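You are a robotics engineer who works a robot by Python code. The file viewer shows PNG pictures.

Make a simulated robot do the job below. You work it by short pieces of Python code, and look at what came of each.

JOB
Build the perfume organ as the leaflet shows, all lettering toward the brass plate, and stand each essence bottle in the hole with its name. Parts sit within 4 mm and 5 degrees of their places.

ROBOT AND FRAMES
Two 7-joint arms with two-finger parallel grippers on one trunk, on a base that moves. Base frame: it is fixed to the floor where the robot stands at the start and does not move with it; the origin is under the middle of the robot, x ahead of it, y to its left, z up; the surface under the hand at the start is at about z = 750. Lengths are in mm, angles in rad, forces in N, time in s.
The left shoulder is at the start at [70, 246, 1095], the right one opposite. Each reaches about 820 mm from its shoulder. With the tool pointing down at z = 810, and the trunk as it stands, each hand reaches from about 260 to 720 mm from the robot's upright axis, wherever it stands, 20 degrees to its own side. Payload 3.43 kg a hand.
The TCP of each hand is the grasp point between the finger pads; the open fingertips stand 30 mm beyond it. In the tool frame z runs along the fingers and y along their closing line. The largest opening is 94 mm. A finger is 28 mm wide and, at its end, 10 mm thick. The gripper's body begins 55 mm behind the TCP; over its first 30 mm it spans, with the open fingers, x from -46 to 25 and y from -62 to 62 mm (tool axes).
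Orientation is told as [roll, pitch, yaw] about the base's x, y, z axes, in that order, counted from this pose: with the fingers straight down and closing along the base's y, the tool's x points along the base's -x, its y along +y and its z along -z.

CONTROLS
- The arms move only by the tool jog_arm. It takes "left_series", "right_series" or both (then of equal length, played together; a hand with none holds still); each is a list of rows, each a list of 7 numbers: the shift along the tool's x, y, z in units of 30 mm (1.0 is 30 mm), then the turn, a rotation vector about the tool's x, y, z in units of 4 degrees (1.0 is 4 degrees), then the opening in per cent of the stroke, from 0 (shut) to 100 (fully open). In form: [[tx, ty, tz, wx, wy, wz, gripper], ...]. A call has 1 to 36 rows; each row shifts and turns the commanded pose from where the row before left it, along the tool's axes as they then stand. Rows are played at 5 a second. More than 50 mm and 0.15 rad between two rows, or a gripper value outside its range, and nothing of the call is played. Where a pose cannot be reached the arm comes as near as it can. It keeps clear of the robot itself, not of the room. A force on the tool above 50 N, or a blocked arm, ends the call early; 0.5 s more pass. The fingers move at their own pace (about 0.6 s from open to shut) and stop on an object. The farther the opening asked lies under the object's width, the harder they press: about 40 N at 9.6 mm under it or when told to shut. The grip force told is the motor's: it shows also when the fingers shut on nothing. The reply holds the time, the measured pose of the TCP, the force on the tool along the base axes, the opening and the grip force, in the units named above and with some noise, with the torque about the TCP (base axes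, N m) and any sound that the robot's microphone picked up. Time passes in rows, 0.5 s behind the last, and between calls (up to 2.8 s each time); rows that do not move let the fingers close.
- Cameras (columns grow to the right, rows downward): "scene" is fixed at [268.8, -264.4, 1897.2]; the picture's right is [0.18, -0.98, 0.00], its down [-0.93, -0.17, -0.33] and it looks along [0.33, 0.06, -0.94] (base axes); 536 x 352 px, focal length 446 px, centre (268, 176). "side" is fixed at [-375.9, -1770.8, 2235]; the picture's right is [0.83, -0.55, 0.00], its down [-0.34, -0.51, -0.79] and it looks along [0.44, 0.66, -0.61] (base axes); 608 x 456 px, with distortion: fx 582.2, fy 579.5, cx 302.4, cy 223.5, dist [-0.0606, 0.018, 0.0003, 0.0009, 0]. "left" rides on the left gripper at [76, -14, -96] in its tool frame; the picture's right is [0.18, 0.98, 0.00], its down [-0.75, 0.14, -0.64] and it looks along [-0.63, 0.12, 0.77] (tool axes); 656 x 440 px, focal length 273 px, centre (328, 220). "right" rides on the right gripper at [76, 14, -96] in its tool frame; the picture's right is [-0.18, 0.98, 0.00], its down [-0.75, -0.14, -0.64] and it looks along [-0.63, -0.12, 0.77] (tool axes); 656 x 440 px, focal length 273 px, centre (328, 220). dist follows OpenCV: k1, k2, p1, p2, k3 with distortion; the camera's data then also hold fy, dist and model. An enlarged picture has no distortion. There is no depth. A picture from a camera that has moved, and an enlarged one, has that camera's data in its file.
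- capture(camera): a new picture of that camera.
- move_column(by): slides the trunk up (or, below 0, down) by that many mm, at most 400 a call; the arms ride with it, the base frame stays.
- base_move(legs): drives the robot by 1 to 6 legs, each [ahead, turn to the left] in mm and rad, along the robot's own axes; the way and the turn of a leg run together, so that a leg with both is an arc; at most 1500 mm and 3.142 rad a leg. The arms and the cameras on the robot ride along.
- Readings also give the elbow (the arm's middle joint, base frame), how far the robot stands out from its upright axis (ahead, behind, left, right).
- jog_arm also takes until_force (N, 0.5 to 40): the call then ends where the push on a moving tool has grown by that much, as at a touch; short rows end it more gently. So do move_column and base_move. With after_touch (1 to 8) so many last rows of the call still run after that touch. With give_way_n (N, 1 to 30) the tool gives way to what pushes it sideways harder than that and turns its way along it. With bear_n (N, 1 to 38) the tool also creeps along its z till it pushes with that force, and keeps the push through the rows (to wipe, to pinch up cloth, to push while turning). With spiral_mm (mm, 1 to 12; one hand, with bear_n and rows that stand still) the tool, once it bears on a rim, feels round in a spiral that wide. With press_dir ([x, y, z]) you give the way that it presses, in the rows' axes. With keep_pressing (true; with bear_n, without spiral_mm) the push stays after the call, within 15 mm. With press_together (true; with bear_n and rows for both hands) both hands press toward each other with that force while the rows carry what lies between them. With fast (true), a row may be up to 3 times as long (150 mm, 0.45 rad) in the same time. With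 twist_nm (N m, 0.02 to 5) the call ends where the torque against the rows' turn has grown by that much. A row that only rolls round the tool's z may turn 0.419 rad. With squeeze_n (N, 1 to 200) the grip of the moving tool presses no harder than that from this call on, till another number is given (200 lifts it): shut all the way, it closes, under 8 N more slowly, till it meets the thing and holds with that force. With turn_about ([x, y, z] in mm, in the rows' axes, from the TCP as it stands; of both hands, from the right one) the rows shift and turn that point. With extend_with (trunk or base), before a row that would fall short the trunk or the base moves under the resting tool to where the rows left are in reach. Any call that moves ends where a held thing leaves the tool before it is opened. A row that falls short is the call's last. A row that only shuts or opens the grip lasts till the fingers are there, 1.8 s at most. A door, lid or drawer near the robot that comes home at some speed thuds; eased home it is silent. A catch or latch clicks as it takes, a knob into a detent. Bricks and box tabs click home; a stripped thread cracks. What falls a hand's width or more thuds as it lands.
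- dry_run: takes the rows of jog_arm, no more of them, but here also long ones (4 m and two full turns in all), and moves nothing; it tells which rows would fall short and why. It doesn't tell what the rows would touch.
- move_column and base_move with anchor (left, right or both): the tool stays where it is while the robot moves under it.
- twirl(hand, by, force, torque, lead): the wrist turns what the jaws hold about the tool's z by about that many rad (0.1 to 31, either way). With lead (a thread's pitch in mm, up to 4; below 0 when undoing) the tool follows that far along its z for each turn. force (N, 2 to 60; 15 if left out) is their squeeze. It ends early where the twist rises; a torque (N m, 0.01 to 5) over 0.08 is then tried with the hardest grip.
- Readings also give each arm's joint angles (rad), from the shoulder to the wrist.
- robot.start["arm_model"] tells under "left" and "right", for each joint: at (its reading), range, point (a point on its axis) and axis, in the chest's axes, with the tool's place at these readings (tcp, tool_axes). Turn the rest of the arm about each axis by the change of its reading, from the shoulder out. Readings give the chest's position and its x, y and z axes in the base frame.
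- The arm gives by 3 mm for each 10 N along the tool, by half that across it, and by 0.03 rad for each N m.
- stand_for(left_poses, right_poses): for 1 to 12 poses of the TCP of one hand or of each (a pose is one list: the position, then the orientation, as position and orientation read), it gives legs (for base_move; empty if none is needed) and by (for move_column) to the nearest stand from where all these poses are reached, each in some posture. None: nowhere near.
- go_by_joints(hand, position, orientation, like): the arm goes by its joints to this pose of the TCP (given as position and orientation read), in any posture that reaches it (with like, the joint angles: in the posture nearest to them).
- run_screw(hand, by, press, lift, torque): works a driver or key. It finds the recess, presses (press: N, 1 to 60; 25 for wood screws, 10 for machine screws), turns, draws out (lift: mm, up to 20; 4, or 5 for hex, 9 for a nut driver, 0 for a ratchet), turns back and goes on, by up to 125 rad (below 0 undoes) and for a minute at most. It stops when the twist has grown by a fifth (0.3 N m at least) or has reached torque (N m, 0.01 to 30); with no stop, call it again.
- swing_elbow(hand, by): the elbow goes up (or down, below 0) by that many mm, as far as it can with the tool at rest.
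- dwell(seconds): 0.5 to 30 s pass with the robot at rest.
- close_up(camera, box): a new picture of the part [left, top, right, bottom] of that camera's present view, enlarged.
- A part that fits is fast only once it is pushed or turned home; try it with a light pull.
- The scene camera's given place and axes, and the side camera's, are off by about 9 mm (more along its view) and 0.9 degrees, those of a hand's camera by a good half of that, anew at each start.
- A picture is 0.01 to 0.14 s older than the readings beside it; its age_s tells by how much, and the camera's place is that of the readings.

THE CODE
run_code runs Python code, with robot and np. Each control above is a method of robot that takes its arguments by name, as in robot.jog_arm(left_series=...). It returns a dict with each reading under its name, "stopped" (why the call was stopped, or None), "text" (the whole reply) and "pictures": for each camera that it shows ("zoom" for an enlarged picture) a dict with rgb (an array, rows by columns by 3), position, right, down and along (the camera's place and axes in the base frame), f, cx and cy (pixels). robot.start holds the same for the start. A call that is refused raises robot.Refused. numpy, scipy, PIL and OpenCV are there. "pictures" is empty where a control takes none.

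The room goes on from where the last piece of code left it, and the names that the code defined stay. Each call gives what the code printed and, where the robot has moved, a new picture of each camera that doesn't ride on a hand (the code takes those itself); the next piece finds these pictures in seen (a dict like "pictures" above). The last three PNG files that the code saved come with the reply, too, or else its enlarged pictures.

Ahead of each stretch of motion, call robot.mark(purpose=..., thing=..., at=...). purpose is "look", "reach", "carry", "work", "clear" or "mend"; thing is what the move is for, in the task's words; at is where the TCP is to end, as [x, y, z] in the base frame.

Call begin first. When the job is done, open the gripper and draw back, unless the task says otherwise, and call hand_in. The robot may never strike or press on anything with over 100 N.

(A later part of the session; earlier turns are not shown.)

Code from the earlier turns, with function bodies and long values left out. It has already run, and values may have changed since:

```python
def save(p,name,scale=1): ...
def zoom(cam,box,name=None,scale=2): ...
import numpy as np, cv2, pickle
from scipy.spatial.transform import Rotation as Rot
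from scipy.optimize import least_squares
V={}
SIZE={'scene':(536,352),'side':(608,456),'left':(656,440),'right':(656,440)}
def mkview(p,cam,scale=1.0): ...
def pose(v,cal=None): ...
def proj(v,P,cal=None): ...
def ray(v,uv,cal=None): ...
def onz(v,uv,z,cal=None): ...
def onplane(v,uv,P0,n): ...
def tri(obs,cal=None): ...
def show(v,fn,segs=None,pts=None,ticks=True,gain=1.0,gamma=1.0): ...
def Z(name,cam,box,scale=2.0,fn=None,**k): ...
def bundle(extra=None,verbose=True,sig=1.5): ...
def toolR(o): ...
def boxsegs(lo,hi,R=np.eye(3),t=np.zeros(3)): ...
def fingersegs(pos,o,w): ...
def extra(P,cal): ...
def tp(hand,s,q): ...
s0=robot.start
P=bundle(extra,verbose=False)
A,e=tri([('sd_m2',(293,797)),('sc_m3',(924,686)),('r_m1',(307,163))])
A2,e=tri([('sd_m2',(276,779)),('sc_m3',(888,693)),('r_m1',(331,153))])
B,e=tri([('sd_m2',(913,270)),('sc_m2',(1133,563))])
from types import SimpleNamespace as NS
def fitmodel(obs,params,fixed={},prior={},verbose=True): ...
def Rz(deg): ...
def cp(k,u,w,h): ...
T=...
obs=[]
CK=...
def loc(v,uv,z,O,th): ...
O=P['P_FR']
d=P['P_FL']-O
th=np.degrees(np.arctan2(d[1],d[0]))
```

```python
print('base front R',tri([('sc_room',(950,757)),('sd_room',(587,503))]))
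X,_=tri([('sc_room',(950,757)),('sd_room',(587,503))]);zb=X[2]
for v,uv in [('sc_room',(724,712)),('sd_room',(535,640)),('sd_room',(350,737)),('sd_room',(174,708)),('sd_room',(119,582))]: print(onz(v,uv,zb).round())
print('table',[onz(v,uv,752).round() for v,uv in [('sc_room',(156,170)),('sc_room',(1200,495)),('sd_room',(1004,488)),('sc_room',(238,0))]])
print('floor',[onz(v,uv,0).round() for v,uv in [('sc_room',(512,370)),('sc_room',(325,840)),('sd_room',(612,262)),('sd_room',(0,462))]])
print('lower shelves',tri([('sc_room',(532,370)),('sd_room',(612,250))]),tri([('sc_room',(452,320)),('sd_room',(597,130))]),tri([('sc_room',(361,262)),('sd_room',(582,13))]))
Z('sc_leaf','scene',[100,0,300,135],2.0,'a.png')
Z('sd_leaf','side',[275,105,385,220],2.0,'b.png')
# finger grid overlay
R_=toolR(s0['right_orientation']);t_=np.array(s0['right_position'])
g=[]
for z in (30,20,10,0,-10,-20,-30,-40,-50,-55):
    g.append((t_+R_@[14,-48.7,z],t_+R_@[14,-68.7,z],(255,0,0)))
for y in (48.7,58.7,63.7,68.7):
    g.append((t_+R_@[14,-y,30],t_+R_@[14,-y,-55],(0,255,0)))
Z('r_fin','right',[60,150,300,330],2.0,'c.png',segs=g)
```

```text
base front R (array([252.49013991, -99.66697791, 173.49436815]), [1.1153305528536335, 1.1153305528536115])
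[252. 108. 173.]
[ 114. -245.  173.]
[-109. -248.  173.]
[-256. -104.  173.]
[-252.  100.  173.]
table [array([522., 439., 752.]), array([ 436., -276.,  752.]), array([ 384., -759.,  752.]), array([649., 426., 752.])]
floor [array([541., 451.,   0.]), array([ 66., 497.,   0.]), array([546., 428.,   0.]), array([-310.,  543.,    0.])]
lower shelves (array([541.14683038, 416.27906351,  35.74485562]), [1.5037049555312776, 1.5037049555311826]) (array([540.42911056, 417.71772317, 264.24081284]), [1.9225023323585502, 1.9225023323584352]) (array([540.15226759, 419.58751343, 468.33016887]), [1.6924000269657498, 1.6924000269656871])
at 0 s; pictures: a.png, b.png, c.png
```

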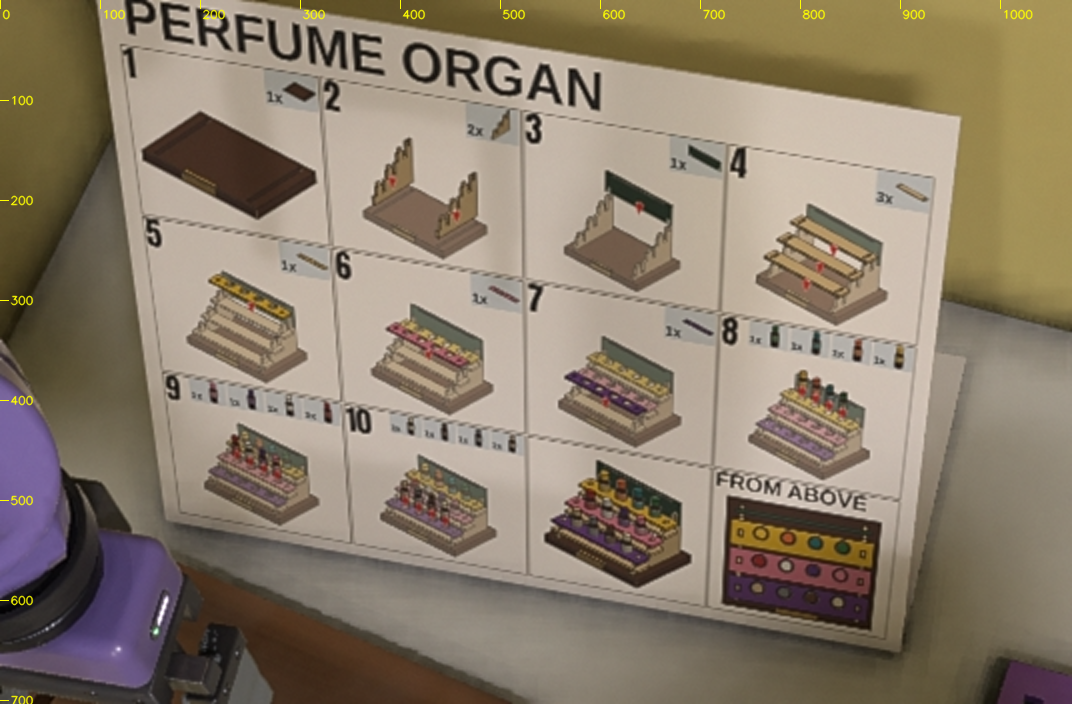

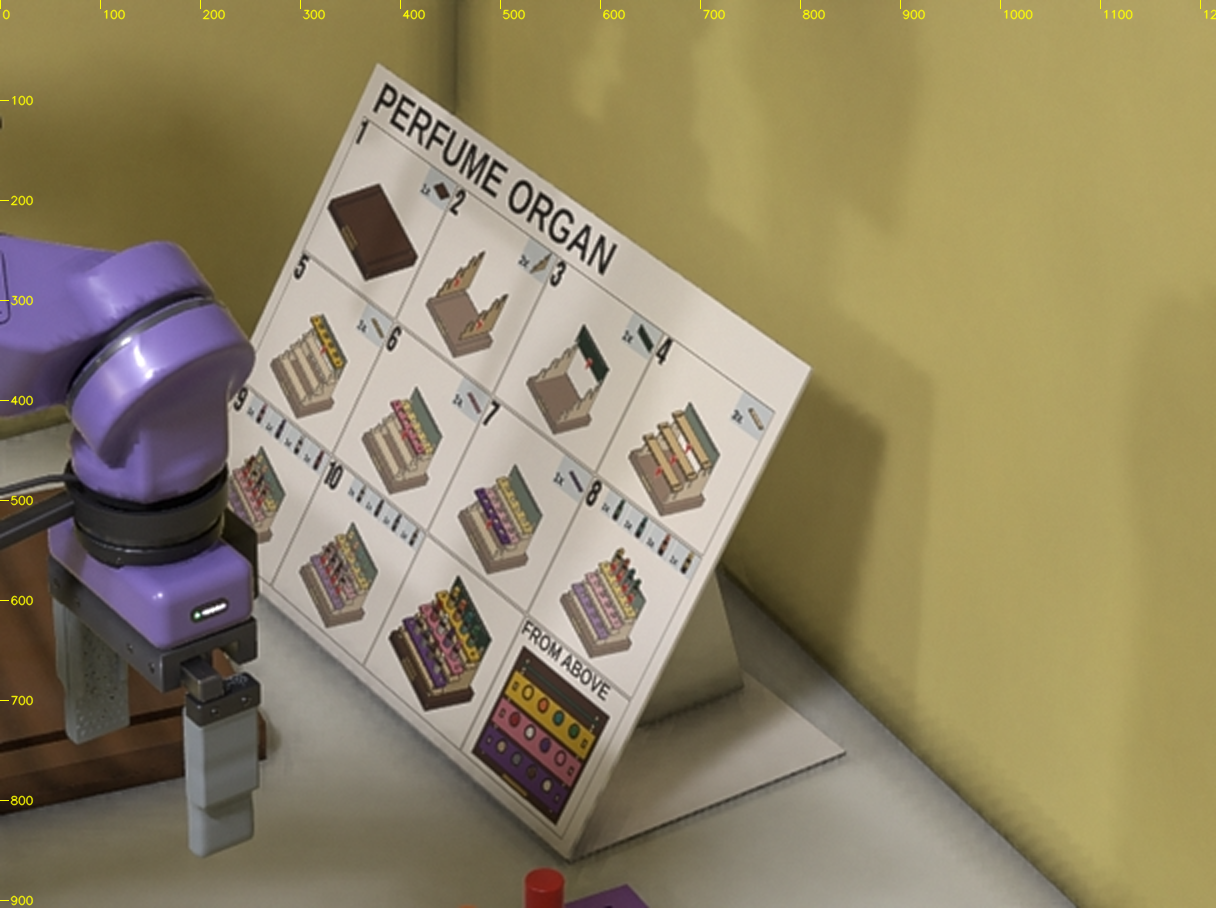

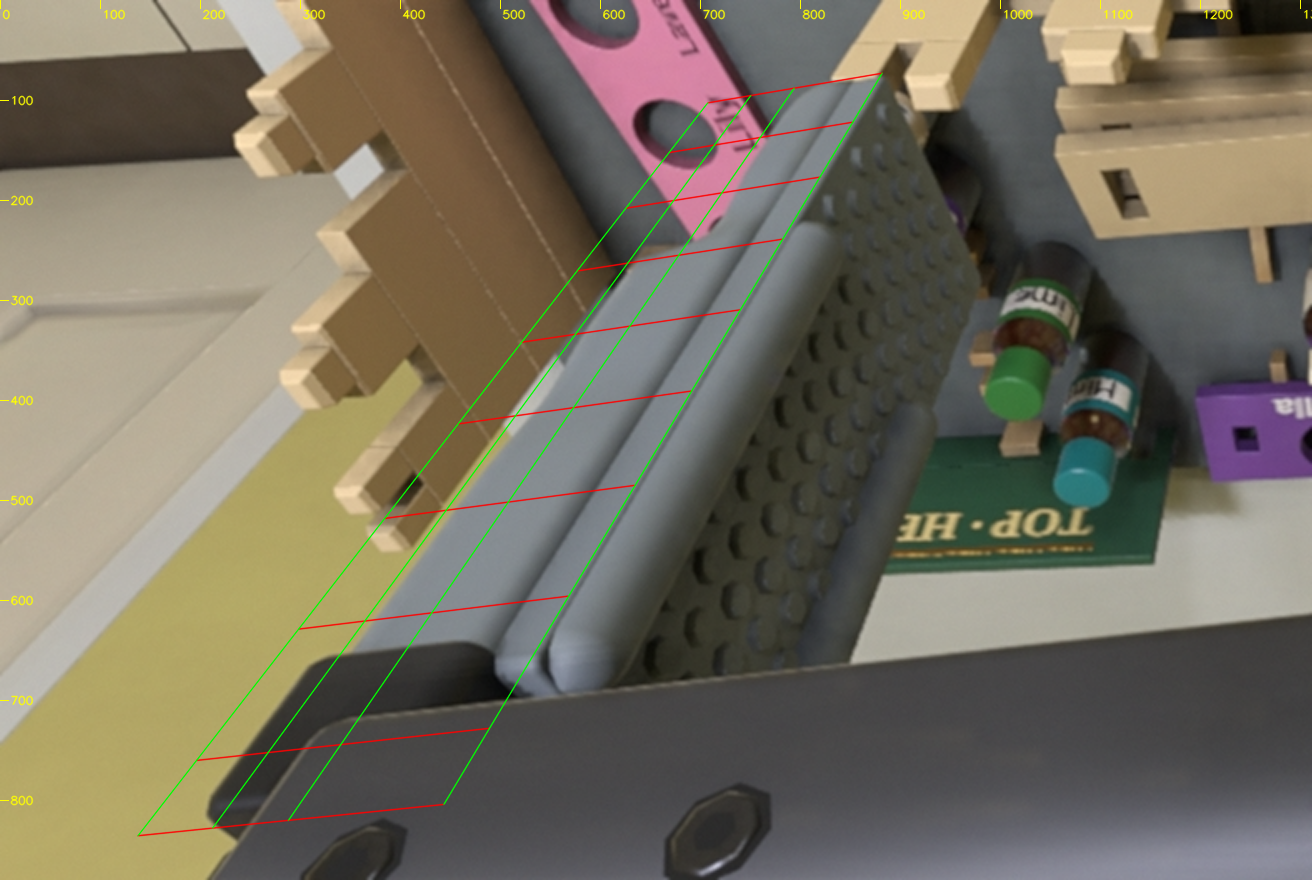

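```python
print('leaflet',onz('sc_leaf',(900,652),752).round(),onz('sc_leaf',(167,521),752).round(),tri([('sc_leaf',(960,117)),('sd_leaf',(811,369))])[0].round())
lib3=r'''
R0=np.diag([-1.,1,-1])
def q2R(q): return Rot.from_rotvec(np.radians([q[4],q[5],0])).as_matrix()@Rz(q[3])@R0
def R2q(R,near=0):
    z=R[:,2];ax=np.cross([0,0,-1.],z);s=np.linalg.norm(ax)
    rv=ax/s*np.arctan2(s,-z[2]) if s>1e-9 else np.zeros(3)
    M=Rot.from_rotvec(-rv).as_matrix()@R@R0
    yaw=np.degrees(np.arctan2(M[1,0],M[0,0])); yaw+=360*round((near-yaw)/360)
    return [yaw,*np.degrees(rv[:2])]
AM=robot.start['arm_model']
def fk(hand,j):
    m=AM[hand];R=np.eye(3);t=np.zeros(3);pts=[]
    for i in range(7):
        pt=np.array(m['point'][i]);ax=np.array(m['axis'][i]);ax=ax/np.linalg.norm(ax)
        pts.append(R@pt+t)
        Q=Rot.from_rotvec(ax*(j[i]-m['at'][i])).as_matrix()
        t=t+R@(pt-Q@pt);R=R@Q
    return R@np.array(m['tcp'])+t,R@np.array(m['tool_axes']).T,pts
def ik(hand,q,stand,j0=None,zc=1095.7):
    Rb=Rz(stand[2]);p=Rb.T@(np.array(q[:3],float)-[stand[0],stand[1],zc]);R=Rb.T@q2R(q)
    rg=np.array(AM[hand]['range']);j0=np.array(AM[hand]['at'] if j0 is None else j0)
    def res(j):
        a,B,pts=fk(hand,j)
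        lim=np.maximum(0,0.25-(j-rg[:,0]))+np.maximum(0,0.25-(rg[:,1]-j))
        return np.concatenate([a-p,200*Rot.from_matrix(B@R.T).as_rotvec(),0.3*(j-j0),3*lim,[0.002*(400-pts[3][2])]])
    s=least_squares(res,np.clip(j0,rg[:,0]+1e-3,rg[:,1]-1e-3),bounds=(rg[:,0],rg[:,1]))
    a,B,pts=fk(hand,s.x)
    return s.x,np.linalg.norm(s.fun[:6]),Rb@pts[3]+[stand[0],stand[1],zc],np.linalg.norm(pts[5]-pts[1])
'''
exec(lib3);open('lib3.py','w').write(lib3)
K={'C1':[529,-417,872,-98.6,0,0],'Lslot':[728,286,874,-14,0,0],'Lslot+':[728,286,960,-14,0,0],'C2':[581,-682,872,-6,0,0],'board':[756,-613,830,83,0,0],'boardP':[750,165,990,76,0,0],
'shelf':[640,-440,810,86,0,18],'mid':[650,-175,950,80,0,0],'sh0':[572,120,830,76,0,0],'yellow':[490,-393,800,83.4,0,0],'pink':[564,-618,790,2.6,0,0],'purple':[778,-343,800,83,0,0],'pur_pl':[585,205,850,76,0,-15],
'Jasm':[493,-235,850,0,0,0],'Musk':[562,-241,850,0,0,0],'Mint':[722,-502,850,0,0,0],'TL':[731,247,1000,0,0,0]}
for st in [(172,-4,32),(150,-20,40)]:
    print(st)
    for k,q in K.items():
        j,e,el,d=ik('right',q,st);print(' ',k,j.round(2),round(e,1),el.round(),round(d))
    q=[425,262,1077,-28,*(31*np.array([np.sin(np.radians(-28)),-np.cos(np.radians(-28))]))]
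    j,e,el,d=ik('left',q,st);print('left',j.round(2),round(e,1),el.round(),round(d),q2R(q)[:,2])
```

```text
leaflet [ 825. -154.  752.] [834. 268. 752.] [ 973. -159. 1016.]
(172, -4, 32)
  C1 [ 2.73  0.34 -1.48  2.36  0.96 -0.64  0.26] 0.0 [ 519. -223. 1336.] 296
  Lslot [ 1.98 -0.2   0.36  0.88  0.09 -1.33  1.63] 0.0 [ 554.   25. 1183.] 590
  Lslot+ [ 2.12 -0.2   0.37  0.86  0.21 -1.51  1.67] 0.0 [ 542.   16. 1221.] 592
  C2 [ 2.73  1.06 -1.76  1.18  1.01 -1.25 -1.04] 0.0 [ 538. -381. 1204.] 553
  board [ 2.72  1.21 -1.07  0.85  0.28 -1.24 -1.92] 0.0 [ 548. -390. 1161.] 593
  boardP [ 2.48 -0.13  0.1   1.36  0.41 -1.31 -0.27] 0.0 [ 511.  -36. 1303.] 523
  shelf [ 2.73  0.76 -1.07  1.78  0.03 -0.91 -1.75] 0.0 [ 554. -314. 1266.] 441
  mid [ 2.87 -0.24 -0.66  2.37  0.76 -0.89 -1.61] 0.0 [ 419.  -80. 1365.] 292
  sh0 [ 2.52 -0.16  0.35  2.07 -0.05 -0.51 -0.1 ] 0.0 [ 491.  -28. 1310.] 371
  yellow [ 2.73  0.57 -1.43  2.44 -1.9   0.4  -0.63] 0.0 [ 539. -279. 1302.] 274
  pink [ 2.73  1.03 -1.6   1.49  0.9  -0.87 -1.37] 0.0 [ 542. -374. 1209.] 500
  purple [ 2.69  0.83 -0.68  1.69 -0.26 -0.71 -1.34] 0.0 [ 566. -315. 1249.] 461
  pur_pl [ 2.42 -0.19  0.57  1.85 -0.68 -0.74  0.69] 0.0 [ 499.   -8. 1290.] 423
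  Jasm [ 2.75  0.29 -0.91  2.51  0.47 -0.51 -0.6 ] 72.2 [ 518. -202. 1340.] 253
  Musk [ 2.73  0.15 -0.83  2.51  0.69 -0.44 -0.72] 25.6 [ 509. -162. 1347.] 253
  Mint [ 2.72  0.77 -1.16  1.55  0.41 -0.88 -0.62] 0.0 [ 553. -317. 1264.] 489
  TL [ 2.32 -0.18  0.26  1.06  0.35 -1.48  1.32] 0.0 [ 524.   -6. 1267.] 569
left [ 2.74  0.99  0.95  2.4  -0.66 -1.1   0.45] 0.0 [  52.  482. 1253.] 286 [ 0.45475163 -0.24179573 -0.8571673 ]
(150, -20, 40)
  C1 [ 2.73  0.42 -1.63  2.32  1.03 -0.7   0.21] 0.0 [ 532. -211. 1327.] 305
  Lslot [ 2.04 -0.17  0.08  0.96  0.36 -1.26  1.48] 0.0 [ 533.   48. 1199.] 581
  Lslot+ [ 2.18 -0.17  0.08  0.95  0.45 -1.45  1.54] 0.0 [ 520.   36. 1236.] 583
  C2 [ 2.73  1.21 -2.03  1.1   1.31 -1.39 -1.07] 0.0 [ 556. -366. 1173.] 564
  board [ 2.72  1.28 -1.39  0.75  0.64 -1.3  -2.03] 0.0 [ 566. -365. 1144.] 602
  boardP [ 2.49 -0.02 -0.01  1.4   0.38 -1.28 -0.28] 0.0 [ 511.  -33. 1309.] 516
  shelf [ 2.73  0.8  -1.25  1.74  0.21 -0.92 -1.9 ] 0.0 [ 569. -285. 1259.] 448
  mid [ 2.8  -0.21 -0.85  2.37  0.81 -0.91 -1.69] 0.0 [ 424.  -61. 1361.] 292
  sh0 [ 2.54 -0.15  0.19  2.11  0.17 -0.48 -0.31] 0.0 [ 472.   -7. 1315.] 361
  yellow [ 2.73  0.64 -1.58  2.4  -1.91  0.5  -0.66] 0.0 [ 554. -260. 1292.] 283
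  pink [ 2.73  1.13 -1.79  1.43  1.14 -0.99 -1.43] 0.0 [ 563. -353. 1187.] 510
  purple [ 2.73  0.83 -0.89  1.66 -0.02 -0.68 -1.54] 0.0 [ 577. -282. 1252.] 465
  pur_pl [ 2.47 -0.18  0.39  1.9  -0.54 -0.63  0.55] 0.0 [ 473.   11. 1300.] 413
  Jasm [ 2.79  0.34 -1.12  2.51  0.56 -0.52 -0.74] 68.5 [ 519. -191. 1339.] 253
  Musk [ 2.74  0.21 -1.01  2.51  0.76 -0.45 -0.83] 22.8 [ 511. -151. 1345.] 253
  Mint [ 2.73  0.82 -1.36  1.5   0.6  -0.93 -0.73] 0.0 [ 569. -293. 1254.] 497
  TL [ 2.35 -0.16  0.01  1.12  0.53 -1.45  1.2 ] 0.0 [ 503.   16. 1276.] 560
left [ 2.73  0.67  0.87  2.19 -0.46 -0.89  0.08] 0.0 [  27.  411. 1309.] 340 [ 0.45475163 -0.24179573 -0.8571673 ]
at 0 s; pictures: none, as the robot has not moved
```

```python
lib4=r'''
ST={'r':robot.start}
LASTQ={'left':None,'right':None}
def cur(hand):
    r=ST['r'];near=LASTQ[hand][3] if LASTQ[hand] is not None else 0
    return np.array([*r[hand+'_position'],*R2q(toolR(r[hand+'_orientation']),near),r[hand+'_grip_width']])
def q2rows(q0,qs):
    rows=[];p=np.array(q0[:3],float);R=q2R(q0)
    for q in qs:
        p2=np.array(q[:3],float);R2=q2R(q)
        rows.append([*(R.T@(p2-p)/30),*(np.degrees(Rot.from_matrix(R.T@R2).as_rotvec())/4),float(np.clip(q[6]/94*100,0,100))])
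        p,R=p2,R2
    return [[float(x) for x in r] for r in rows]
def lean(az,deg):
    # tilt so that the wrist is displaced toward azimuth az (deg)
    a=np.radians(az); return [-deg*np.sin(a),deg*np.cos(a)]
def tostart(q,st):
    q=np.array(q,float);p=Rz(-st[2])@(q[:3]-[st[0],st[1],0])+[2,0.3,0];t=Rz(-st[2])@[q[4],q[5],0]
    return np.array([*p,q[3]-st[2],t[0],t[1],q[6]])
'''
exec(lib4);open('lib4.py','w').write(lib4)
st=(114,0,35)
def dr(qs,hand='right',st=None):
    qs=[tostart(q,st) if st else q for q in qs]
    r=robot.dry_run(**{hand+'_series':q2rows(cur(hand),qs)});print(r['text'])
l=lambda az,d:lean(az,d)
dr([[529,-405,1000,-98.6,*l(81.4,10),40],[531,-405,872,-98.6,*l(81.4,10),40],[531,-405,1000,-98.6,*l(81.4,10),40],[640,-175,1000,-60,0,0,40],[716,289,930,-14,*l(166,10),40],[716,289,870,-14,*l(166,10),40],[716,289,1000,-14,0,0,40],[640,-175,1030,-10,0,0,40],[581,-682,1000,-6,0,0,40],[581,-682,872,-6,0,0,40]],st=st)
dr([[640,-400,1000,40,0,0,40],[760,-583,900,83,*l(83,10),40],[760,-583,825,83,*l(83,10),40],[760,-583,950,83,*l(83,10),40],[680,-175,1030,80,*l(83,10),40],[757,194,1030,76,*l(76,10),40],[757,194,960,76,*l(76,10),40]],st=st)
dr([[640,-440,950,86,*l(-4,18),40],[640,-440,810,86,*l(-4,18),40],[650,-440,920,86,*l(-4,18),40],[650,-175,950,80,0,0,40],[572,120,900,76,0,0,40],[572,120,830,76,0,0,40],[572,120,950,76,0,0,40],[650,-175,950,80,0,0,40],[486,-420,900,83.4,0,0,40],[486,-420,800,83.4,0,0,40],[486,-420,920,83.4,0,0,40],[650,-175,980,80,0,0,40],[700,150,930,76,0,0,40],[650,-175,980,40,0,0,40],[564,-618,790,2.6,0,0,40],[650,-175,980,40,0,0,40],[778,-343,800,83,0,0,40],[650,-175,980,80,0,0,40],[585,205,850,76,*l(166,15),40],[731,247,1020,0,0,0,40],[731,247,960,0,0,0,40]],st=st)
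```

```text
right hand would fall short: row 1, 2, 3, 4 (row 1: the arm would meet the robot's body; short by 313.0 mm and 1.71 rad; another posture of the arm reaches the last pose; with extend_with the robot looks for a place from which the rows are in reach)
every row is in reach
Traceback (most recent call last):
  File "code19", line 30, in <module>
    dr([[640,-440,950,86,*l(-4,18),40],[640,-440,810,86,*l(-4,18),40],[650,-440,920,86,*l(-4,18),40],[650,-175,950,80,0,0,40],[572,120,900,76,0,0,40],[572,120,830,76,0,0,40],[572,120,950,76,0,0,40],[650,-175,950,80,0,0,40],[486,-420,900,83.4,0,0,40],[486,-420,800,83.4,0,0,40],[486,-420,920,83.4,0,0,40],[650,-175,980,80,0,0,40],[700,150,930,76,0,0,40],[650,-175,980,40,0,0,40],[564,-618,790,2.6,0,0,40],[650,-175,980,40,0,0,40],[778,-343,800,83,0,0,40],[650,-175,980,80,0,0,40],[585,205,850,76,*l(166,15),40],[731,247,1020,0,0,0,40],[731,247,960,0,0,0,40]],st=st)
    ~~^^^^^^^^^^^^^^^^^^^^^^^^^^^^^^^^^^^^^^^^^^^^^^^^^^^^^^^^^^^^^^^^^^^^^^^^^^^^^^^^^^^^^^^^^^^^^^^^^^^^^^^^^^^^^^^^^^^^^^^^^^^^^^^^^^^^^^^^^^^^^^^^^^^^^^^^^^^^^^^^^^^^^^^^^^^^^^^^^^^^^^^^^^^^^^^^^^^^^^^^^^^^^^^^^^^^^^^^^^^^^^^^^^^^^^^^^^^^^^^^^^^^^^^^^^^^^^^^^^^^^^^^^^^^^^^^^^^^^^^^^^^^^^^^^^^^^^^^^^^^^^^^^^^^^^^^^^^^^^^^^^^^^^^^^^^^^^^^^^^^^^^^^^^^^^^^^^^^^^^^^^^^^^^^^^^^^^^^^^^^^^^^^^^^^^^^^^^^^^^^^^^^^^^^^^^^^^^^^^^^^^^^^^^^^^^^^^^^^^^^^^^^^^^^^^^^^^^^^^^^^^^^^^^^^^^^^^^^^^^^^^^^^^^^^^^^^^^^^^^^^^^^^^^^^^^^^^^^^^^^^^^^^^^^^^^^^^^^^^^^^^^^^^^^^^^^^^^^^^
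  File "code19", line 26, in dr
    r=robot.dry_run(**{hand+'_series':q2rows(cur(hand),qs)});print(r['text'])
Refused: row 16 goes too far
at 0 s; pictures: scene, side
```

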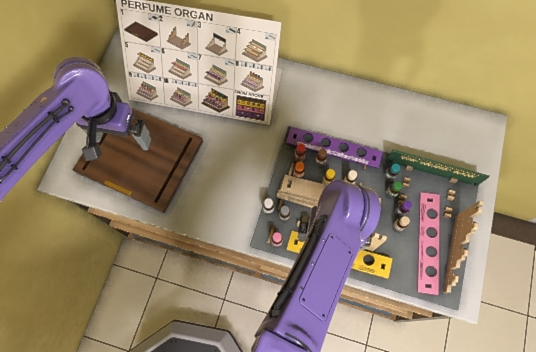

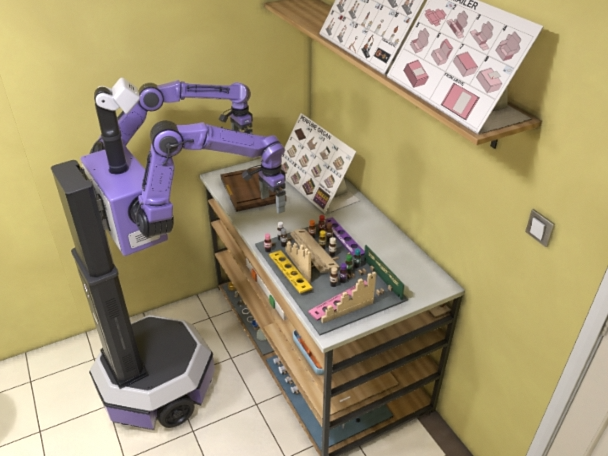

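```python
def dr(qs,hand='right',st=None,tag=''):
    qs=[tostart(q,st) if st else q for q in qs]
    try:
        r=robot.dry_run(**{hand+'_series':q2rows(cur(hand),qs)});print(tag,r['text'])
    except robot.Refused as e: print(tag,'refused',e)
dr([[529,-417,1000,-98.6,0,0,40],[529,-417,872,-98.6,0,0,40]],tag='C1 from start')
dr([[529,-417,1000,81.4,0,0,40],[529,-417,872,81.4,0,0,40]],tag='C1 from start +')
for st in [(114,0,35),(140,0,25)]:
  print(st)
  dr([[660,-200,1000,0,0,0,40],[600,-400,1000,-60,0,0,40],[529,-417,1000,-98.6,0,0,40],[529,-417,872,-98.6,0,0,40],[529,-417,1000,-98.6,0,0,40],[660,-175,1000,-60,0,0,40],[716,289,930,-14,*l(166,10),40],[716,289,870,-14,*l(166,10),40],[716,289,1000,-14,0,0,40],[660,-175,1030,-10,0,0,40],[581,-682,1000,-6,0,0,40],[581,-682,872,-6,0,0,40]],st=st,tag='cheeks')
  dr([[660,-200,1000,40,0,0,40],[640,-440,950,86,*l(-4,18),40],[640,-440,810,86,*l(-4,18),40],[650,-440,920,86,*l(-4,18),40],[650,-175,950,80,0,0,40],[572,120,900,76,0,0,40],[572,120,830,76,0,0,40],[572,120,950,76,0,0,40],[650,-175,950,80,0,0,40],[486,-420,900,83.4,0,0,40],[486,-420,800,83.4,0,0,40],[486,-420,920,83.4,0,0,40],[650,-175,980,80,0,0,40],[700,150,930,76,0,0,40]],st=st,tag='shelf,yellow')
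  dr([[660,-200,1000,40,0,0,40],[564,-618,790,2.6,0,0,40],[650,-175,980,40,0,0,40],[778,-343,800,83,0,0,40],[650,-175,980,80,0,0,40],[585,205,850,76,*l(166,15),40],[731,247,1020,0,0,0,40],[731,247,960,0,0,0,40]],st=st,tag='pink,purple')
```

```text
C1 from start every row is in reach
C1 from start + every row is in reach
(114, 0, 35)
cheeks every row is in reach
shelf,yellow every row is in reach
pink,purple right hand would fall short: row 6 (row 6: the arm would meet the robot's body; short by 121.0 mm and 0.07 rad; another posture of the arm reaches the last pose; with extend_with the robot looks for a place from which the rows are in reach)
(140, 0, 25)
cheeks right hand would fall short: row 7, 8, 9 (row 7: the arm would meet the robot's body; short by 43.0 mm and 0.07 rad; another posture of the arm reaches the last pose; with extend_with the robot looks for a place from which the rows are in reach)
shelf,yellow every row is in reach
pink,purple right hand would fall short: row 6 (row 6: the arm would meet the robot's body; short by 156.0 mm and 0.105 rad; another posture of the arm reaches the last pose; with extend_with the robot looks for a place from which the rows are in reach)
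at 0 s; pictures: scene, side
```

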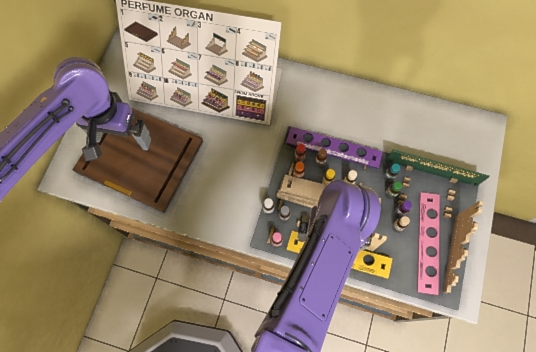

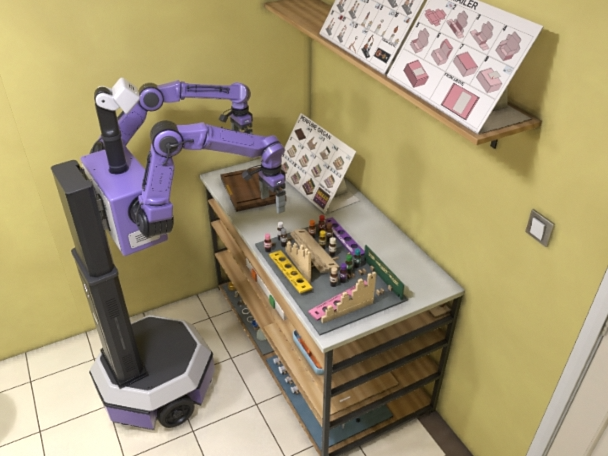

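```python
def stand(S,h): 
    o=Rz(h)@[70,-246,0]; return (S[0]-o[0],S[1]-o[1],h)
for S,h in [((312,-162),35),((312,-162),42),((312,-162),50),((312,-162),58)]:
  st=stand(S,h);print(np.round(st))
  m=[660,-200,1000,30,0,0,40]
  dr([m,[600,-400,1000,-60,0,0,40],[529,-417,1000,-98.6,0,0,40],[529,-417,872,-98.6,0,0,40],[529,-417,1000,-98.6,0,0,40],[660,-175,1000,-60,0,0,40],[716,289,930,-14,*l(166,10),40],[716,289,870,-14,*l(166,10),40],[716,289,1000,-14,0,0,40],[660,-175,1030,-10,0,0,40],[581,-682,1000,-6,0,0,40],[581,-682,872,-6,0,0,40]],st=st,tag='  cheeks')
  dr([m,[640,-400,1000,40,0,0,40],[760,-583,900,83,*l(83,10),40],[760,-583,825,83,*l(83,10),40],[760,-583,950,83,*l(83,10),40],[680,-175,1030,80,*l(83,10),40],[757,194,1030,76,*l(76,10),40],[757,194,960,76,*l(76,10),40]],st=st,tag='  board')
  dr([m,[640,-440,950,86,*l(-4,18),40],[640,-440,810,86,*l(-4,18),40],[650,-440,920,86,*l(-4,18),40],[650,-175,950,80,0,0,40],[572,120,900,76,0,0,40],[572,120,830,76,0,0,40],[572,120,950,76,0,0,40],[650,-175,950,80,0,0,40],[486,-420,900,83.4,0,0,40],[486,-420,800,83.4,0,0,40],[486,-420,920,83.4,0,0,40],[650,-175,980,80,0,0,40],[700,150,930,76,0,0,40]],st=st,tag='  shelf,yellow')
  dr([m,[564,-618,790,2.6,0,0,40],[650,-175,980,40,0,0,40],[778,-343,800,83,0,0,40],[650,-175,980,80,0,0,40],[640,100,950,76,0,0,40],[585,205,850,76,*l(166,15),40],[731,247,1020,0,0,0,40],[731,247,960,0,0,0,40],[617,275,980,0,0,0,40],[617,275,890,0,0,0,40]],st=st,tag='  pink,purple')
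  dr([m,[574,-198,950,30,0,0,40],[574,-198,845,30,0,0,40],[562,-241,845,30,0,0,40],[562,-241,950,30,0,0,40],[493,-235,900,60,*l(-20,20),40],[493,-235,845,60,*l(-20,20),40]],st=st,tag='  near')
```

```text
[114.  -1.  35.]
  cheeks every row is in reach
  board every row is in reach
  shelf,yellow every row is in reach
  pink,purple right hand would fall short: row 7 (row 7: the arm would meet the robot's body; short by 58.0 mm and 0.105 rad; another posture of the arm reaches the last pose; with extend_with the robot looks for a place from which the rows are in reach)
  near every row is in reach
[ 95. -26.  42.]
  cheeks every row is in reach
  board every row is in reach
  shelf,yellow every row is in reach
  pink,purple right hand would fall short: row 7 (row 7: the arm would meet the robot's body; short by 48.0 mm and 0.087 rad; another posture of the arm reaches the last pose; with extend_with the robot looks for a place from which the rows are in reach)
  near every row is in reach
[ 79. -57.  50.]
  cheeks right hand would fall short: row 11 (row 11: joint 1, 3 at its end (1 is at the shoulder); short by 6.0 mm and 0.0 rad; another posture of the arm reaches the last pose; with extend_with the robot looks for a place from which the rows are in reach)
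  board every row is in reach
  shelf,yellow right hand would fall short: row 11 (row 11: joint 1, 7 at its end (1 is at the shoulder); short by 11.0 mm and 0.017 rad; another posture of the arm reaches the last pose; with extend_with the robot looks for a place from which the rows are in reach)
  pink,purple right hand would fall short: row 7 (row 7: the arm would meet the robot's body; short by 28.0 mm and 0.052 rad; another posture of the arm reaches the last pose; with extend_with the robot looks for a place from which the rows are in reach)
  near every row is in reach
[ 66. -91.  58.]
  cheeks right hand would fall short: row 11, 12 (row 11: joint 1, 3 at its end (1 is at the shoulder); short by 45.0 mm and 0.0 rad; another posture of the arm reaches the last pose; with extend_with the robot looks for a place from which the rows are in reach)
  board every row is in reach
  shelf,yellow right hand would fall short: row 11 (row 11: joint 1, 7 at its end (1 is at the shoulder); short by 32.0 mm and 0.017 rad; another posture of the arm reaches the last pose; with extend_with the robot looks for a place from which the rows are in reach)
  pink,purple every row is in reach
  near every row is in reach
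at 0 s; pictures: scene, side
```

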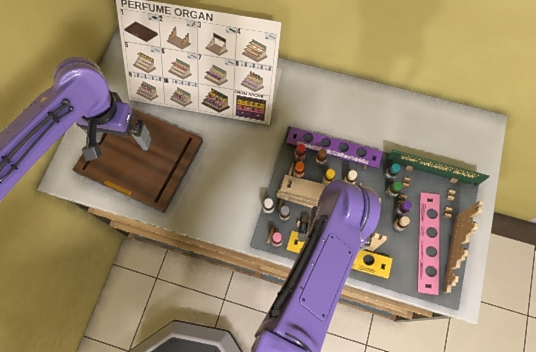

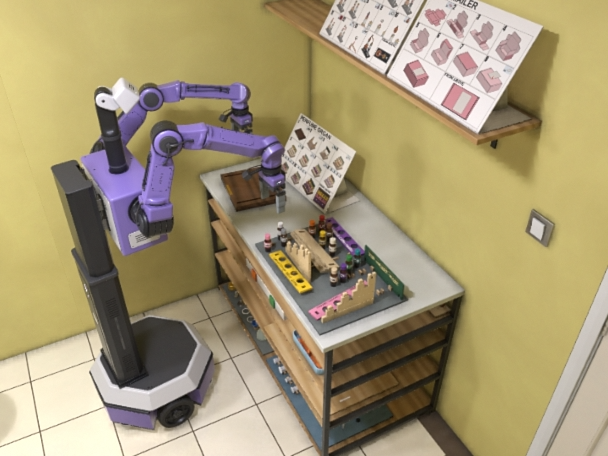

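```python
st=stand((312,-162),40);print(st)
for tag,q in [('nolean',[590,203,850,76,0,0,40]),('lean8',[588,204,850,76,*l(166,8),40]),('lean15 v-50',[573,157,850,76,*l(166,15),40]),('lean15 v-90',[563,118,850,76,*l(166,15),40]),('pink',[640,190,885,76,*l(166,15),40]),('pink v-50',[628,142,885,76,*l(166,15),40]),('purple yaw-104',[585,205,850,-104,*l(166,15),40])]:
    y=q[3]
    dr([[660,-200,1000,y/2,0,0,40],[640,100,950,y,0,0,40],q],st=st,tag=tag)
    dr([[660,-200,1000,y/2,0,0,40],[660,-100,950,y,*q[4:6],40],q],st=st,tag='   early lean')
    dr([[660,-200,1000,y/2,0,0,40],[640,100,950,y,0,0,40],[q[0],q[1],q[2]+100,*q[3:]]],st=st,tag='   trunk lower 100')
    dr([[660,-200,900,y/2,0,0,40],[640,100,850,y,0,0,40],[q[0],q[1],q[2]-100,*q[3:]]],st=st,tag='   trunk higher 100')
```

```text
(np.float64(100.25113699878284), np.float64(-18.54819967078913), 40)
nolean every row is in reach
   early lean every row is in reach
   trunk lower 100 every row is in reach
   trunk higher 100 every row is in reach
lean8 every row is in reach
   early lean every row is in reach
   trunk lower 100 every row is in reach
   trunk higher 100 every row is in reach
lean15 v-50 right hand would fall short: row 3 (row 3: the arm would meet the robot's body; short by 53.0 mm and 0.105 rad; another posture of the arm reaches the last pose; with extend_with the robot looks for a place from which the rows are in reach)
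   early lean right hand would fall short: row 3 (row 3: the arm would meet the robot's body; short by 118.0 mm and 0.0 rad; another posture of the arm reaches the last pose; with extend_with the robot looks for a place from which the rows are in reach)
   trunk lower 100 right hand would fall short: row 3 (row 3: the arm would meet the robot's body; short by 34.0 mm and 0.105 rad; another posture of the arm reaches the last pose; with extend_with the robot looks for a place from which the rows are in reach)
   trunk higher 100 right hand would fall short: row 3 (row 3: the arm would meet the robot's body; short by 41.0 mm and 0.087 rad; another posture of the arm reaches the last pose; with extend_with the robot looks for a place from which the rows are in reach)
lean15 v-90 right hand would fall short: row 3 (row 3: the arm would meet the robot's body; short by 33.0 mm and 0.07 rad; another posture of the arm reaches the last pose; with extend_with the robot looks for a place from which the rows are in reach)
   early lean right hand would fall short: row 3 (row 3: the arm would meet the robot's body; short by 96.0 mm and 0.0 rad; another posture of the arm reaches the last pose; with extend_with the robot looks for a place from which the rows are in reach)
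   trunk lower 100 right hand would fall short: row 3 (row 3: the arm would meet the robot's body; short by 19.0 mm and 0.07 rad; another posture of the arm reaches the last pose; with extend_with the robot looks for a place from which the rows are in reach)
   trunk higher 100 right hand would fall short: row 3 (row 3: the arm would meet the robot's body; short by 40.0 mm and 0.087 rad; another posture of the arm reaches the last pose; with extend_with the robot looks for a place from which the rows are in reach)
pink right hand would fall short: row 3 (row 3: the arm would meet the robot's body; short by 45.0 mm and 0.105 rad; another posture of the arm reaches the last pose; with extend_with the robot looks for a place from which the rows are in reach)
   early lean right hand would fall short: row 3 (row 3: the arm would meet the robot's body; short by 73.0 mm and 0.0 rad; another posture of the arm reaches the last pose; with extend_with the robot looks for a place from which the rows are in reach)
   trunk lower 100 right hand would fall short: row 3 (row 3: the arm would meet the robot's body; short by 22.0 mm and 0.052 rad; another posture of the arm reaches the last pose; with extend_with the robot looks for a place from which the rows are in reach)
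   trunk higher 100 right hand would fall short: row 3 (row 3: the arm would meet the robot's body; short by 21.0 mm and 0.052 rad; another posture of the arm reaches the last pose; with extend_with the robot looks for a place from which the rows are in reach)
pink v-50 right hand would fall short: row 3 (row 3: the arm would meet the robot's body; short by 20.0 mm and 0.07 rad; another posture of the arm reaches the last pose; with extend_with the robot looks for a place from which the rows are in reach)
   early lean right hand would fall short: row 3 (row 3: the arm would meet the robot's body; short by 83.0 mm and 0.0 rad; another posture of the arm reaches the last pose; with extend_with the robot looks for a place from which the rows are in reach)
   trunk lower 100 right hand would fall short: row 3 (row 3: the arm would meet the robot's body; short by 9.0 mm and 0.035 rad; another posture of the arm reaches the last pose; with extend_with the robot looks for a place from which the rows are in reach)
   trunk higher 100 right hand would fall short: row 3 (row 3: the arm would meet the robot's body; short by 6.0 mm and 0.017 rad; another posture of the arm reaches the last pose; with extend_with the robot looks for a place from which the rows are in reach)
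purple yaw-104 right hand would fall short: row 3 (row 3: the arm would meet the robot's body; short by 87.0 mm and 0.157 rad; another posture of the arm reaches the last pose; with extend_with the robot looks for a place from which the rows are in reach)
   early lean right hand would fall short: row 2, 3 (row 2: the arm would meet the robot's body; short by 24.0 mm and 0.209 rad; another posture of the arm reaches the last pose; with extend_with the robot looks for a place from which the rows are in reach)
   trunk lower 100 right hand would fall short: row 3 (row 3: the arm would meet the robot's body; short by 58.0 mm and 0.122 rad; another posture of the arm reaches the last pose; with extend_with the robot looks for a place from which the rows are in reach)
   trunk higher 100 right hand would fall short: row 3 (row 3: the arm would meet the robot's body; short by 97.0 mm and 0.175 rad; another posture of the arm reaches the last pose; with extend_with the robot looks for a place from which the rows are in reach)
at 0 s; pictures: scene, side
```

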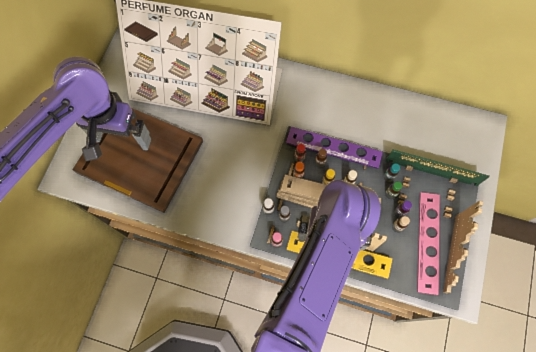

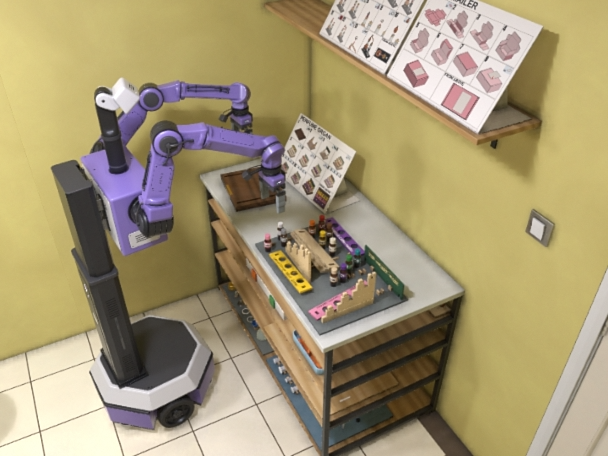

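```python
lib5=r'''
def plan(q0,wps,v=190.,w=36.,rad=45.,vend=None,acc=450.):
    """wps: list of q (x,y,z,yaw,tx,ty,grip); returns sampled poses at 5 Hz; v may be a list per segment"""
    Q=[np.array(q0,float)]+[np.array(q,float) for q in wps];n=len(Q)-1
    vs=list(v) if np.ndim(v) else [v]*n
    rads=list(rad) if np.ndim(rad) else [rad]*n
    def ln(a,b): return max(np.linalg.norm((b-a)[:3]),np.linalg.norm((b-a)[3:6])*2.0,1e-6)
    D=[];VS=[]
    start=Q[0]
    for i in range(n):
        a,b=Q[i],Q[i+1];L=ln(a,b)
        if i<n-1:
            c=Q[i+2];L2=ln(b,c);r=min(rads[i],L*(0.5 if i>0 else 0.8),L2*(0.5 if i<n-2 else 0.8))
            e=b+(a-b)*r/L;f=b+(c-b)*r/L2
        else: e=b
        m=max(2,int(ln(start,e)/1.0))
        for t in np.linspace(0,1,m,endpoint=False): D.append(start+(e-start)*t);VS.append(vs[i])
        if i<n-1:
            for t in np.linspace(0,1,max(3,int(2*r)),endpoint=False): D.append((1-t)**2*e+2*t*(1-t)*b+t*t*f);VS.append(vs[i]+(vs[i+1]-vs[i])*t)
            start=f
    D.append(Q[-1]);D=np.array(D);VS=np.array(VS,float)
    d=np.diff(D,axis=0);dl=np.linalg.norm(d[:,:3],axis=1);da=np.linalg.norm(d[:,3:6],axis=1)
    ds=np.maximum(np.maximum(dl,da*2.0),1e-6)
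    vm=ds/np.maximum(np.maximum(dl/VS,da/w),1e-9)
    vv=np.concatenate([[0],np.minimum(vm[:-1],vm[1:]),[0]])
    for i in range(1,len(vv)): vv[i]=min(vv[i],np.sqrt(vv[i-1]**2+2*acc*ds[i-1]))
    for i in range(len(vv)-2,-1,-1): vv[i]=min(vv[i],np.sqrt(vv[i+1]**2+2*acc*ds[i]))
    T=np.concatenate([[0],np.cumsum(2*ds/np.maximum(vv[:-1]+vv[1:],1e-6))])
    N=max(1,int(np.ceil(T[-1]/0.2)))
    return [np.array([np.interp(t,T,D[:,k]) for k in range(7)]) for t in np.linspace(0,T[-1],N+1)[1:]]
GRIP={'left':94.,'right':94.}
def start_q(hand):
    q=cur(hand);q[6]=GRIP[hand];return q
def report(r,hand='right'):
    print(f"t={r['clock']} q={cur(hand).round(2).tolist()} F={r[hand+'_ft_force']} T={r[hand+'_wrist_torque']} gf={r[hand+'_finger_force']} j={np.round(r[hand+'_joint angles'],2).tolist()} el={r[hand+'_elbow']} stop={r['stopped']}")
    ex={k:v for k,v in r.items() if k not in robot.start and k!='pictures'}
    if ex: print('  ',ex)
def upd(r,hand='right'):
    if hand+'_position' in r: ST['r']=r
    report(r,hand);return r
def check(hand,qs,q0=None):
    q0=start_q(hand) if q0 is None else q0
    if len(qs)>36: qs=[qs[int(i)] for i in np.linspace(0,len(qs)-1,36).round()]
    t=robot.dry_run(**{hand+'_series':q2rows(q0,qs)})['text']
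    return t
def play(qs,hand='right',dry=True,**kw):
    q0=start_q(hand)
    if dry:
        t=check(hand,qs)
        if 'every row' not in t: raise RuntimeError(t)
    rows=q2rows(q0,qs)
    for i in range(0,len(rows),36):
        r=robot.jog_arm(**{hand+'_series':rows[i:i+36]},**kw)
        ST['r']=r;LASTQ[hand]=qs[min(i+35,len(qs)-1)];GRIP[hand]=LASTQ[hand][6]
        if r['stopped']: break
    report(r,hand);return r
def go(wps,hand='right',v=190.,w=36.,rad=45.,tail=[],**kw):
    qs=plan(start_q(hand),wps,v,w,rad)+[np.array(t,float) for t in tail]
    return play(qs,hand,**kw)
def mark(p,thing,at): robot.mark(purpose=p,thing=thing,at=[float(round(x,1)) for x in at[:3]])
def Zp(name,cam,pts,margin=15,scale=None,fn=None,**k):
    """enlarge round 3D points"""
    p=robot.capture(camera=cam)['pictures'][cam];v=mkview(p,cam);pts=np.atleast_2d(np.array(pts,float))
    R,c=pose(v);Q=(pts-c)@R;x=Q[:,0]/Q[:,2];y=Q[:,1]/Q[:,2]
    if cam=='side':
        r2=x*x+y*y;g=1-0.0606*r2+0.018*r2*r2;x=x*g;y=y*g
    u=v['cx']+v['f']*x;w=v['cy']+v['fy']*y;m=margin*v['f']/Q[:,2].mean()
    W,H=SIZE[cam]
    box=[max(0,u.min()-m),max(0,w.min()-m),min(W,u.max()+m),min(H,w.max()+m)]
    return Z(name,cam,box,scale or {'scene':2.4,'side':2.2}.get(cam,2.0),fn,**k)
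'''
exec(lib5);open('lib5.py','w').write(lib5)
st=(114,0.3,38)
Rl=q2R([0,0,0,-26,*lean(154,36)]);tcp=np.array([275,320,1060])-Rl@[76,-14,-96];print(tcp,Rl[:,2])
qL=tostart([*tcp,-26,*lean(154,36),94],st);print(qL)
pl=plan(start_q('left'),[qL]);print(len(pl),check('left',pl))
j,e,el,d=ik('left',[*tcp,-26,*lean(154,36)],st);print(j.round(2),e,el,d)
dr([[660,-100,1000,-14,0,0,40],[734,285,940,-14,0,0,40],[734,285,890,-14,0,0,40],[734,285,980,-14,0,0,40],[660,-175,1030,-10,0,0,40],[588,-682,1000,-6,0,0,40],[588,-682,888,-6,0,0,40]],st=st,tag='  cheeks')
m=[660,-200,1000,30,0,0,40]
for off,ln in [(0,0),(30,0),(0,10),(30,10),(45,0)]:
    dr([m,[640,-400,1000,40,0,0,40],[756+off*.12,-613+off,900,83,*l(83,ln),40],[756+off*.12,-613+off,835,83,*l(83,ln),40]],st=st,tag=f'  board {off} {ln}')
```

```text
[ 387.11640704  280.89360174 1027.00604771] [ 0.52829789 -0.2576681  -0.80901699]
[ 389.96933655   53.26352547 1027.00604771  -64.          -32.35658567
  -15.78136128   94.        ]
12 every row is in reach
[ 2.74  0.73  0.73  2.35 -0.74 -0.61  0.15] 0.006472003453295145 [  -5.8160102   445.58569617 1297.90628461] 297.32430110300146
  cheeks every row is in reach
  board 0 0 right hand would fall short: row 3, 4 (row 3: the arm is stretched; short by 8.0 mm and 0.017 rad; no clear posture reaches the last pose from here; it does with the tool turned by [-0.367, -0.367, 0.0] rad about the base axes; with extend_with the robot looks for a place from which the rows are in reach)
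  board 30 0 every row is in reach
  board 0 10 every row is in reach
  board 30 10 every row is in reach
  board 45 0 every row is in reach
at 0 s; pictures: scene, side
```

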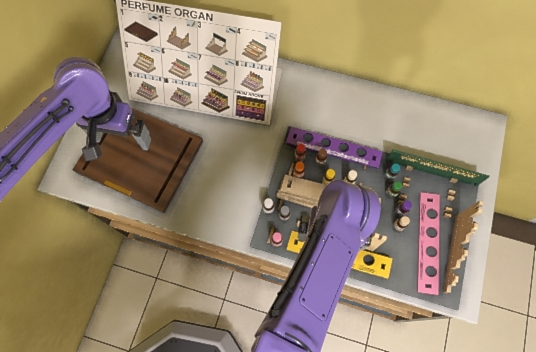

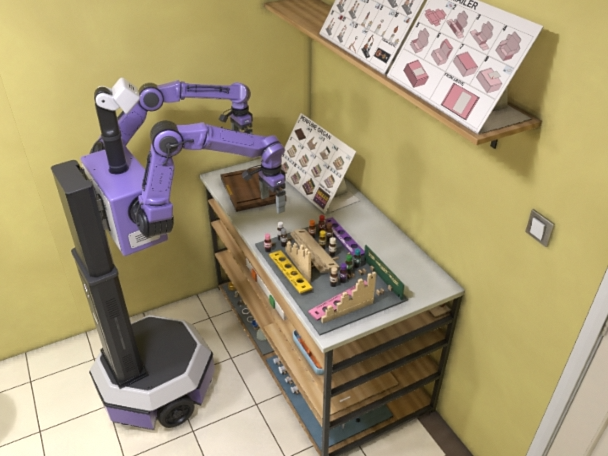

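```python
for C,yw,tl in [([275,320,1060],-26,36),([290,280,1040],-20,36),([290,240,1030],-14,36),([300,220,1000],-11,40),([300,260,980],-17,42),([290,200,1050],-8,34)]:
    Rl=q2R([0,0,0,yw,*lean(180+yw,tl)]);tcp=np.array(C)-Rl@[76,-14,-96]
    q=[*tcp,yw,*lean(180+yw,tl),94]
    j,e,el,d=ik('left',q,st);print(C,tcp.round(),j.round(2),round(e,1),el.round(),round(d),check('left',plan(start_q('left'),[tostart(q,st)])))
```

```text
[275, 320, 1060] [ 387.  281. 1027.] [ 2.74  0.73  0.73  2.35 -0.74 -0.61  0.15] 0.0 [  -6.  446. 1298.] 297 every row is in reach
[290, 280, 1040] [ 406.  253. 1007.] [ 2.74  0.52  0.74  2.36 -0.94 -0.43  0.46] 0.0 [  36.  412. 1328.] 296 every row is in reach
[290, 240, 1030] [408. 225. 997.] [ 2.74  0.41  0.82  2.39 -1.24 -0.42  0.96] 0.0 [  59.  390. 1340.] 288 every row is in reach
[300, 220, 1000] [420. 211. 975.] [ 2.93  0.04  0.7   2.4   0.24  0.09 -0.52] 0.0 [  86.  282. 1375.] 284 every row is in reach
[300, 260, 980] [420. 238. 960.] [ 2.8   0.17  0.6   2.4  -0.25  0.14 -0.35] 0.0 [  92.  336. 1359.] 283 every row is in reach
[290, 200, 1050] [ 408.  198. 1013.] [ 2.73  0.36  0.97  2.36 -1.15 -0.59  1.18] 0.0 [  68.  377. 1346.] 296 every row is in reach
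at 0 s; pictures: scene, side
```

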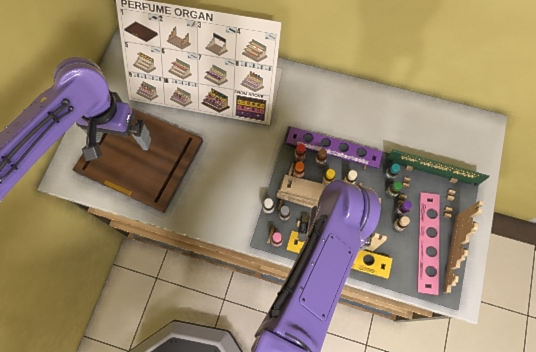

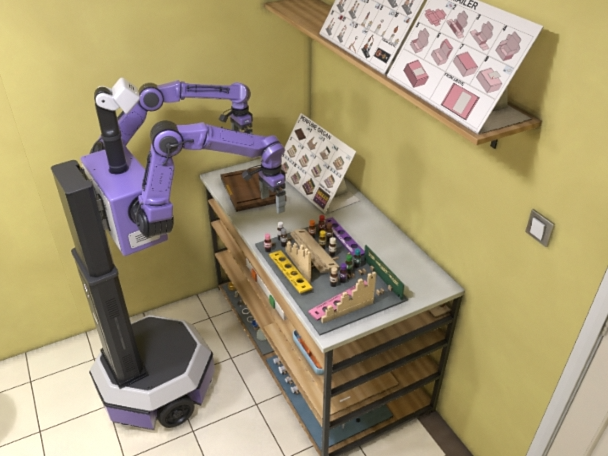

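```python
MAT=758.4
def cheekpt(k,u,w=0,h=0):
    return np.array([getattr(CK,'x'+k),getattr(CK,'y'+k),MAT])+Rz(getattr(CK,'th'+k))@[u,w,h]
C,yw,tl=[290,270,1030],-19,35
Rl=q2R([0,0,0,yw,*lean(180+yw,tl)]);tcp=np.array(C)-Rl@[76,-14,-96]
qL=tostart([*tcp,yw,*lean(180+yw,tl),94],st)
g=cheekpt('1',146.25)
qR=[g[0],g[1],962,CK.th1,0,0,36]
pr=plan(start_q('right'),[qR]);n=len(pr)
ql0=start_q('left');ts=np.linspace(0,1,n+1)[1:];ts=ts*ts*(3-2*ts)
pl=[ql0+(qL-ql0)*t for t in ts]
rr,rl=q2rows(start_q('right'),pr),q2rows(ql0,pl)
print(n,robot.dry_run(left_series=rl,right_series=rr)['text'])
mark('reach','first side cheek',qR)
r=robot.jog_arm(left_series=rl,right_series=rr);ST['r']=r
LASTQ['right']=pr[-1];LASTQ['left']=pl[-1];GRIP['right']=36
report(r);report(r,'left');print(r['text'],qR,qL)
```

```text
15 every row is in reach
t=3.9 q=[529.2, -423.3, 961.3, -98.49, -0.1, -0.27, 36.2] F=[-1.2, 0.1, 0.3] T=[0.01, -0.03, -0.01] gf=0.1 j=[2.4, -0.07, -0.59, 1.52, 0.84, -1.24, 1.38] el=[285.3, -242.9, 1295.4] stop=None
   {"left joints allow a turn about the tool's z of": [3.84, -3.665], "right joints allow a turn about the tool's z of": [1.745, -5.411]}
t=3.9 q=[381.8, 13.0, 993.3, -57.02, -29.57, -18.95, 93.9] F=[1.0, -0.7, -0.1] T=[0.0, -0.02, -0.01] gf=0.1 j=[2.9, 0.27, 0.62, 2.37, -0.32, -0.22, -0.12] el=[163.7, 308.0, 1362.7] stop=None
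   {"left joints allow a turn about the tool's z of": [3.84, -3.665], "right joints allow a turn about the tool's z of": [1.745, -5.411]}
clock: 3.9
left_position: [381.8, 13.0, 993.3]
left_orientation: [-0.004, -0.613, -0.994]
left_ft_force: [1.0, -0.7, -0.1]
left_wrist_torque: [0.0, -0.02, -0.01]
left_grip_width: 93.9
left_finger_force: 0.1
left_joint angles: [2.899, 0.271, 0.623, 2.367, -0.321, -0.215, -0.115]
left_elbow: [163.7, 308.0, 1362.7]
right_position: [529.2, -423.3, 961.3]
right_orientation: [0.005, -0.001, -1.719]
right_ft_force: [-1.2, 0.1, 0.3]
right_wrist_torque: [0.01, -0.03, -0.01]
right_grip_width: 36.2
right_finger_force: 0.1
right_joint angles: [2.403, -0.072, -0.588, 1.52, 0.843, -1.237, 1.379]
right_elbow: [285.3, -242.9, 1295.4]
left joints allow a turn about the tool's z of: [3.84, -3.665]
right joints allow a turn about the tool's z of: [1.745, -5.411]
trunk travel left (down, up): [-675.0, 165.0]
robot x, y, heading: [2.0, 0.3, 0.0]
stands out: [581.0, 272.0, 380.0, 478.0]
chest position: [-1.1, -0.4, 1094.2]
chest axes: [[1.0, 0.0, -0.0001], [0.0, 1.0, 0.0], [0.0001, 0.0, 1.0]] [np.float64(528.2203102669448), np.float64(-422.8980449992391), 962, np.float64(-98.58686742497821), 0, 0, 36] [382.37162929  13.70312424 994.95321291 -57.         -29.35346988
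 -19.06236623  94.        ]
at 4 s; pictures: scene, side
```

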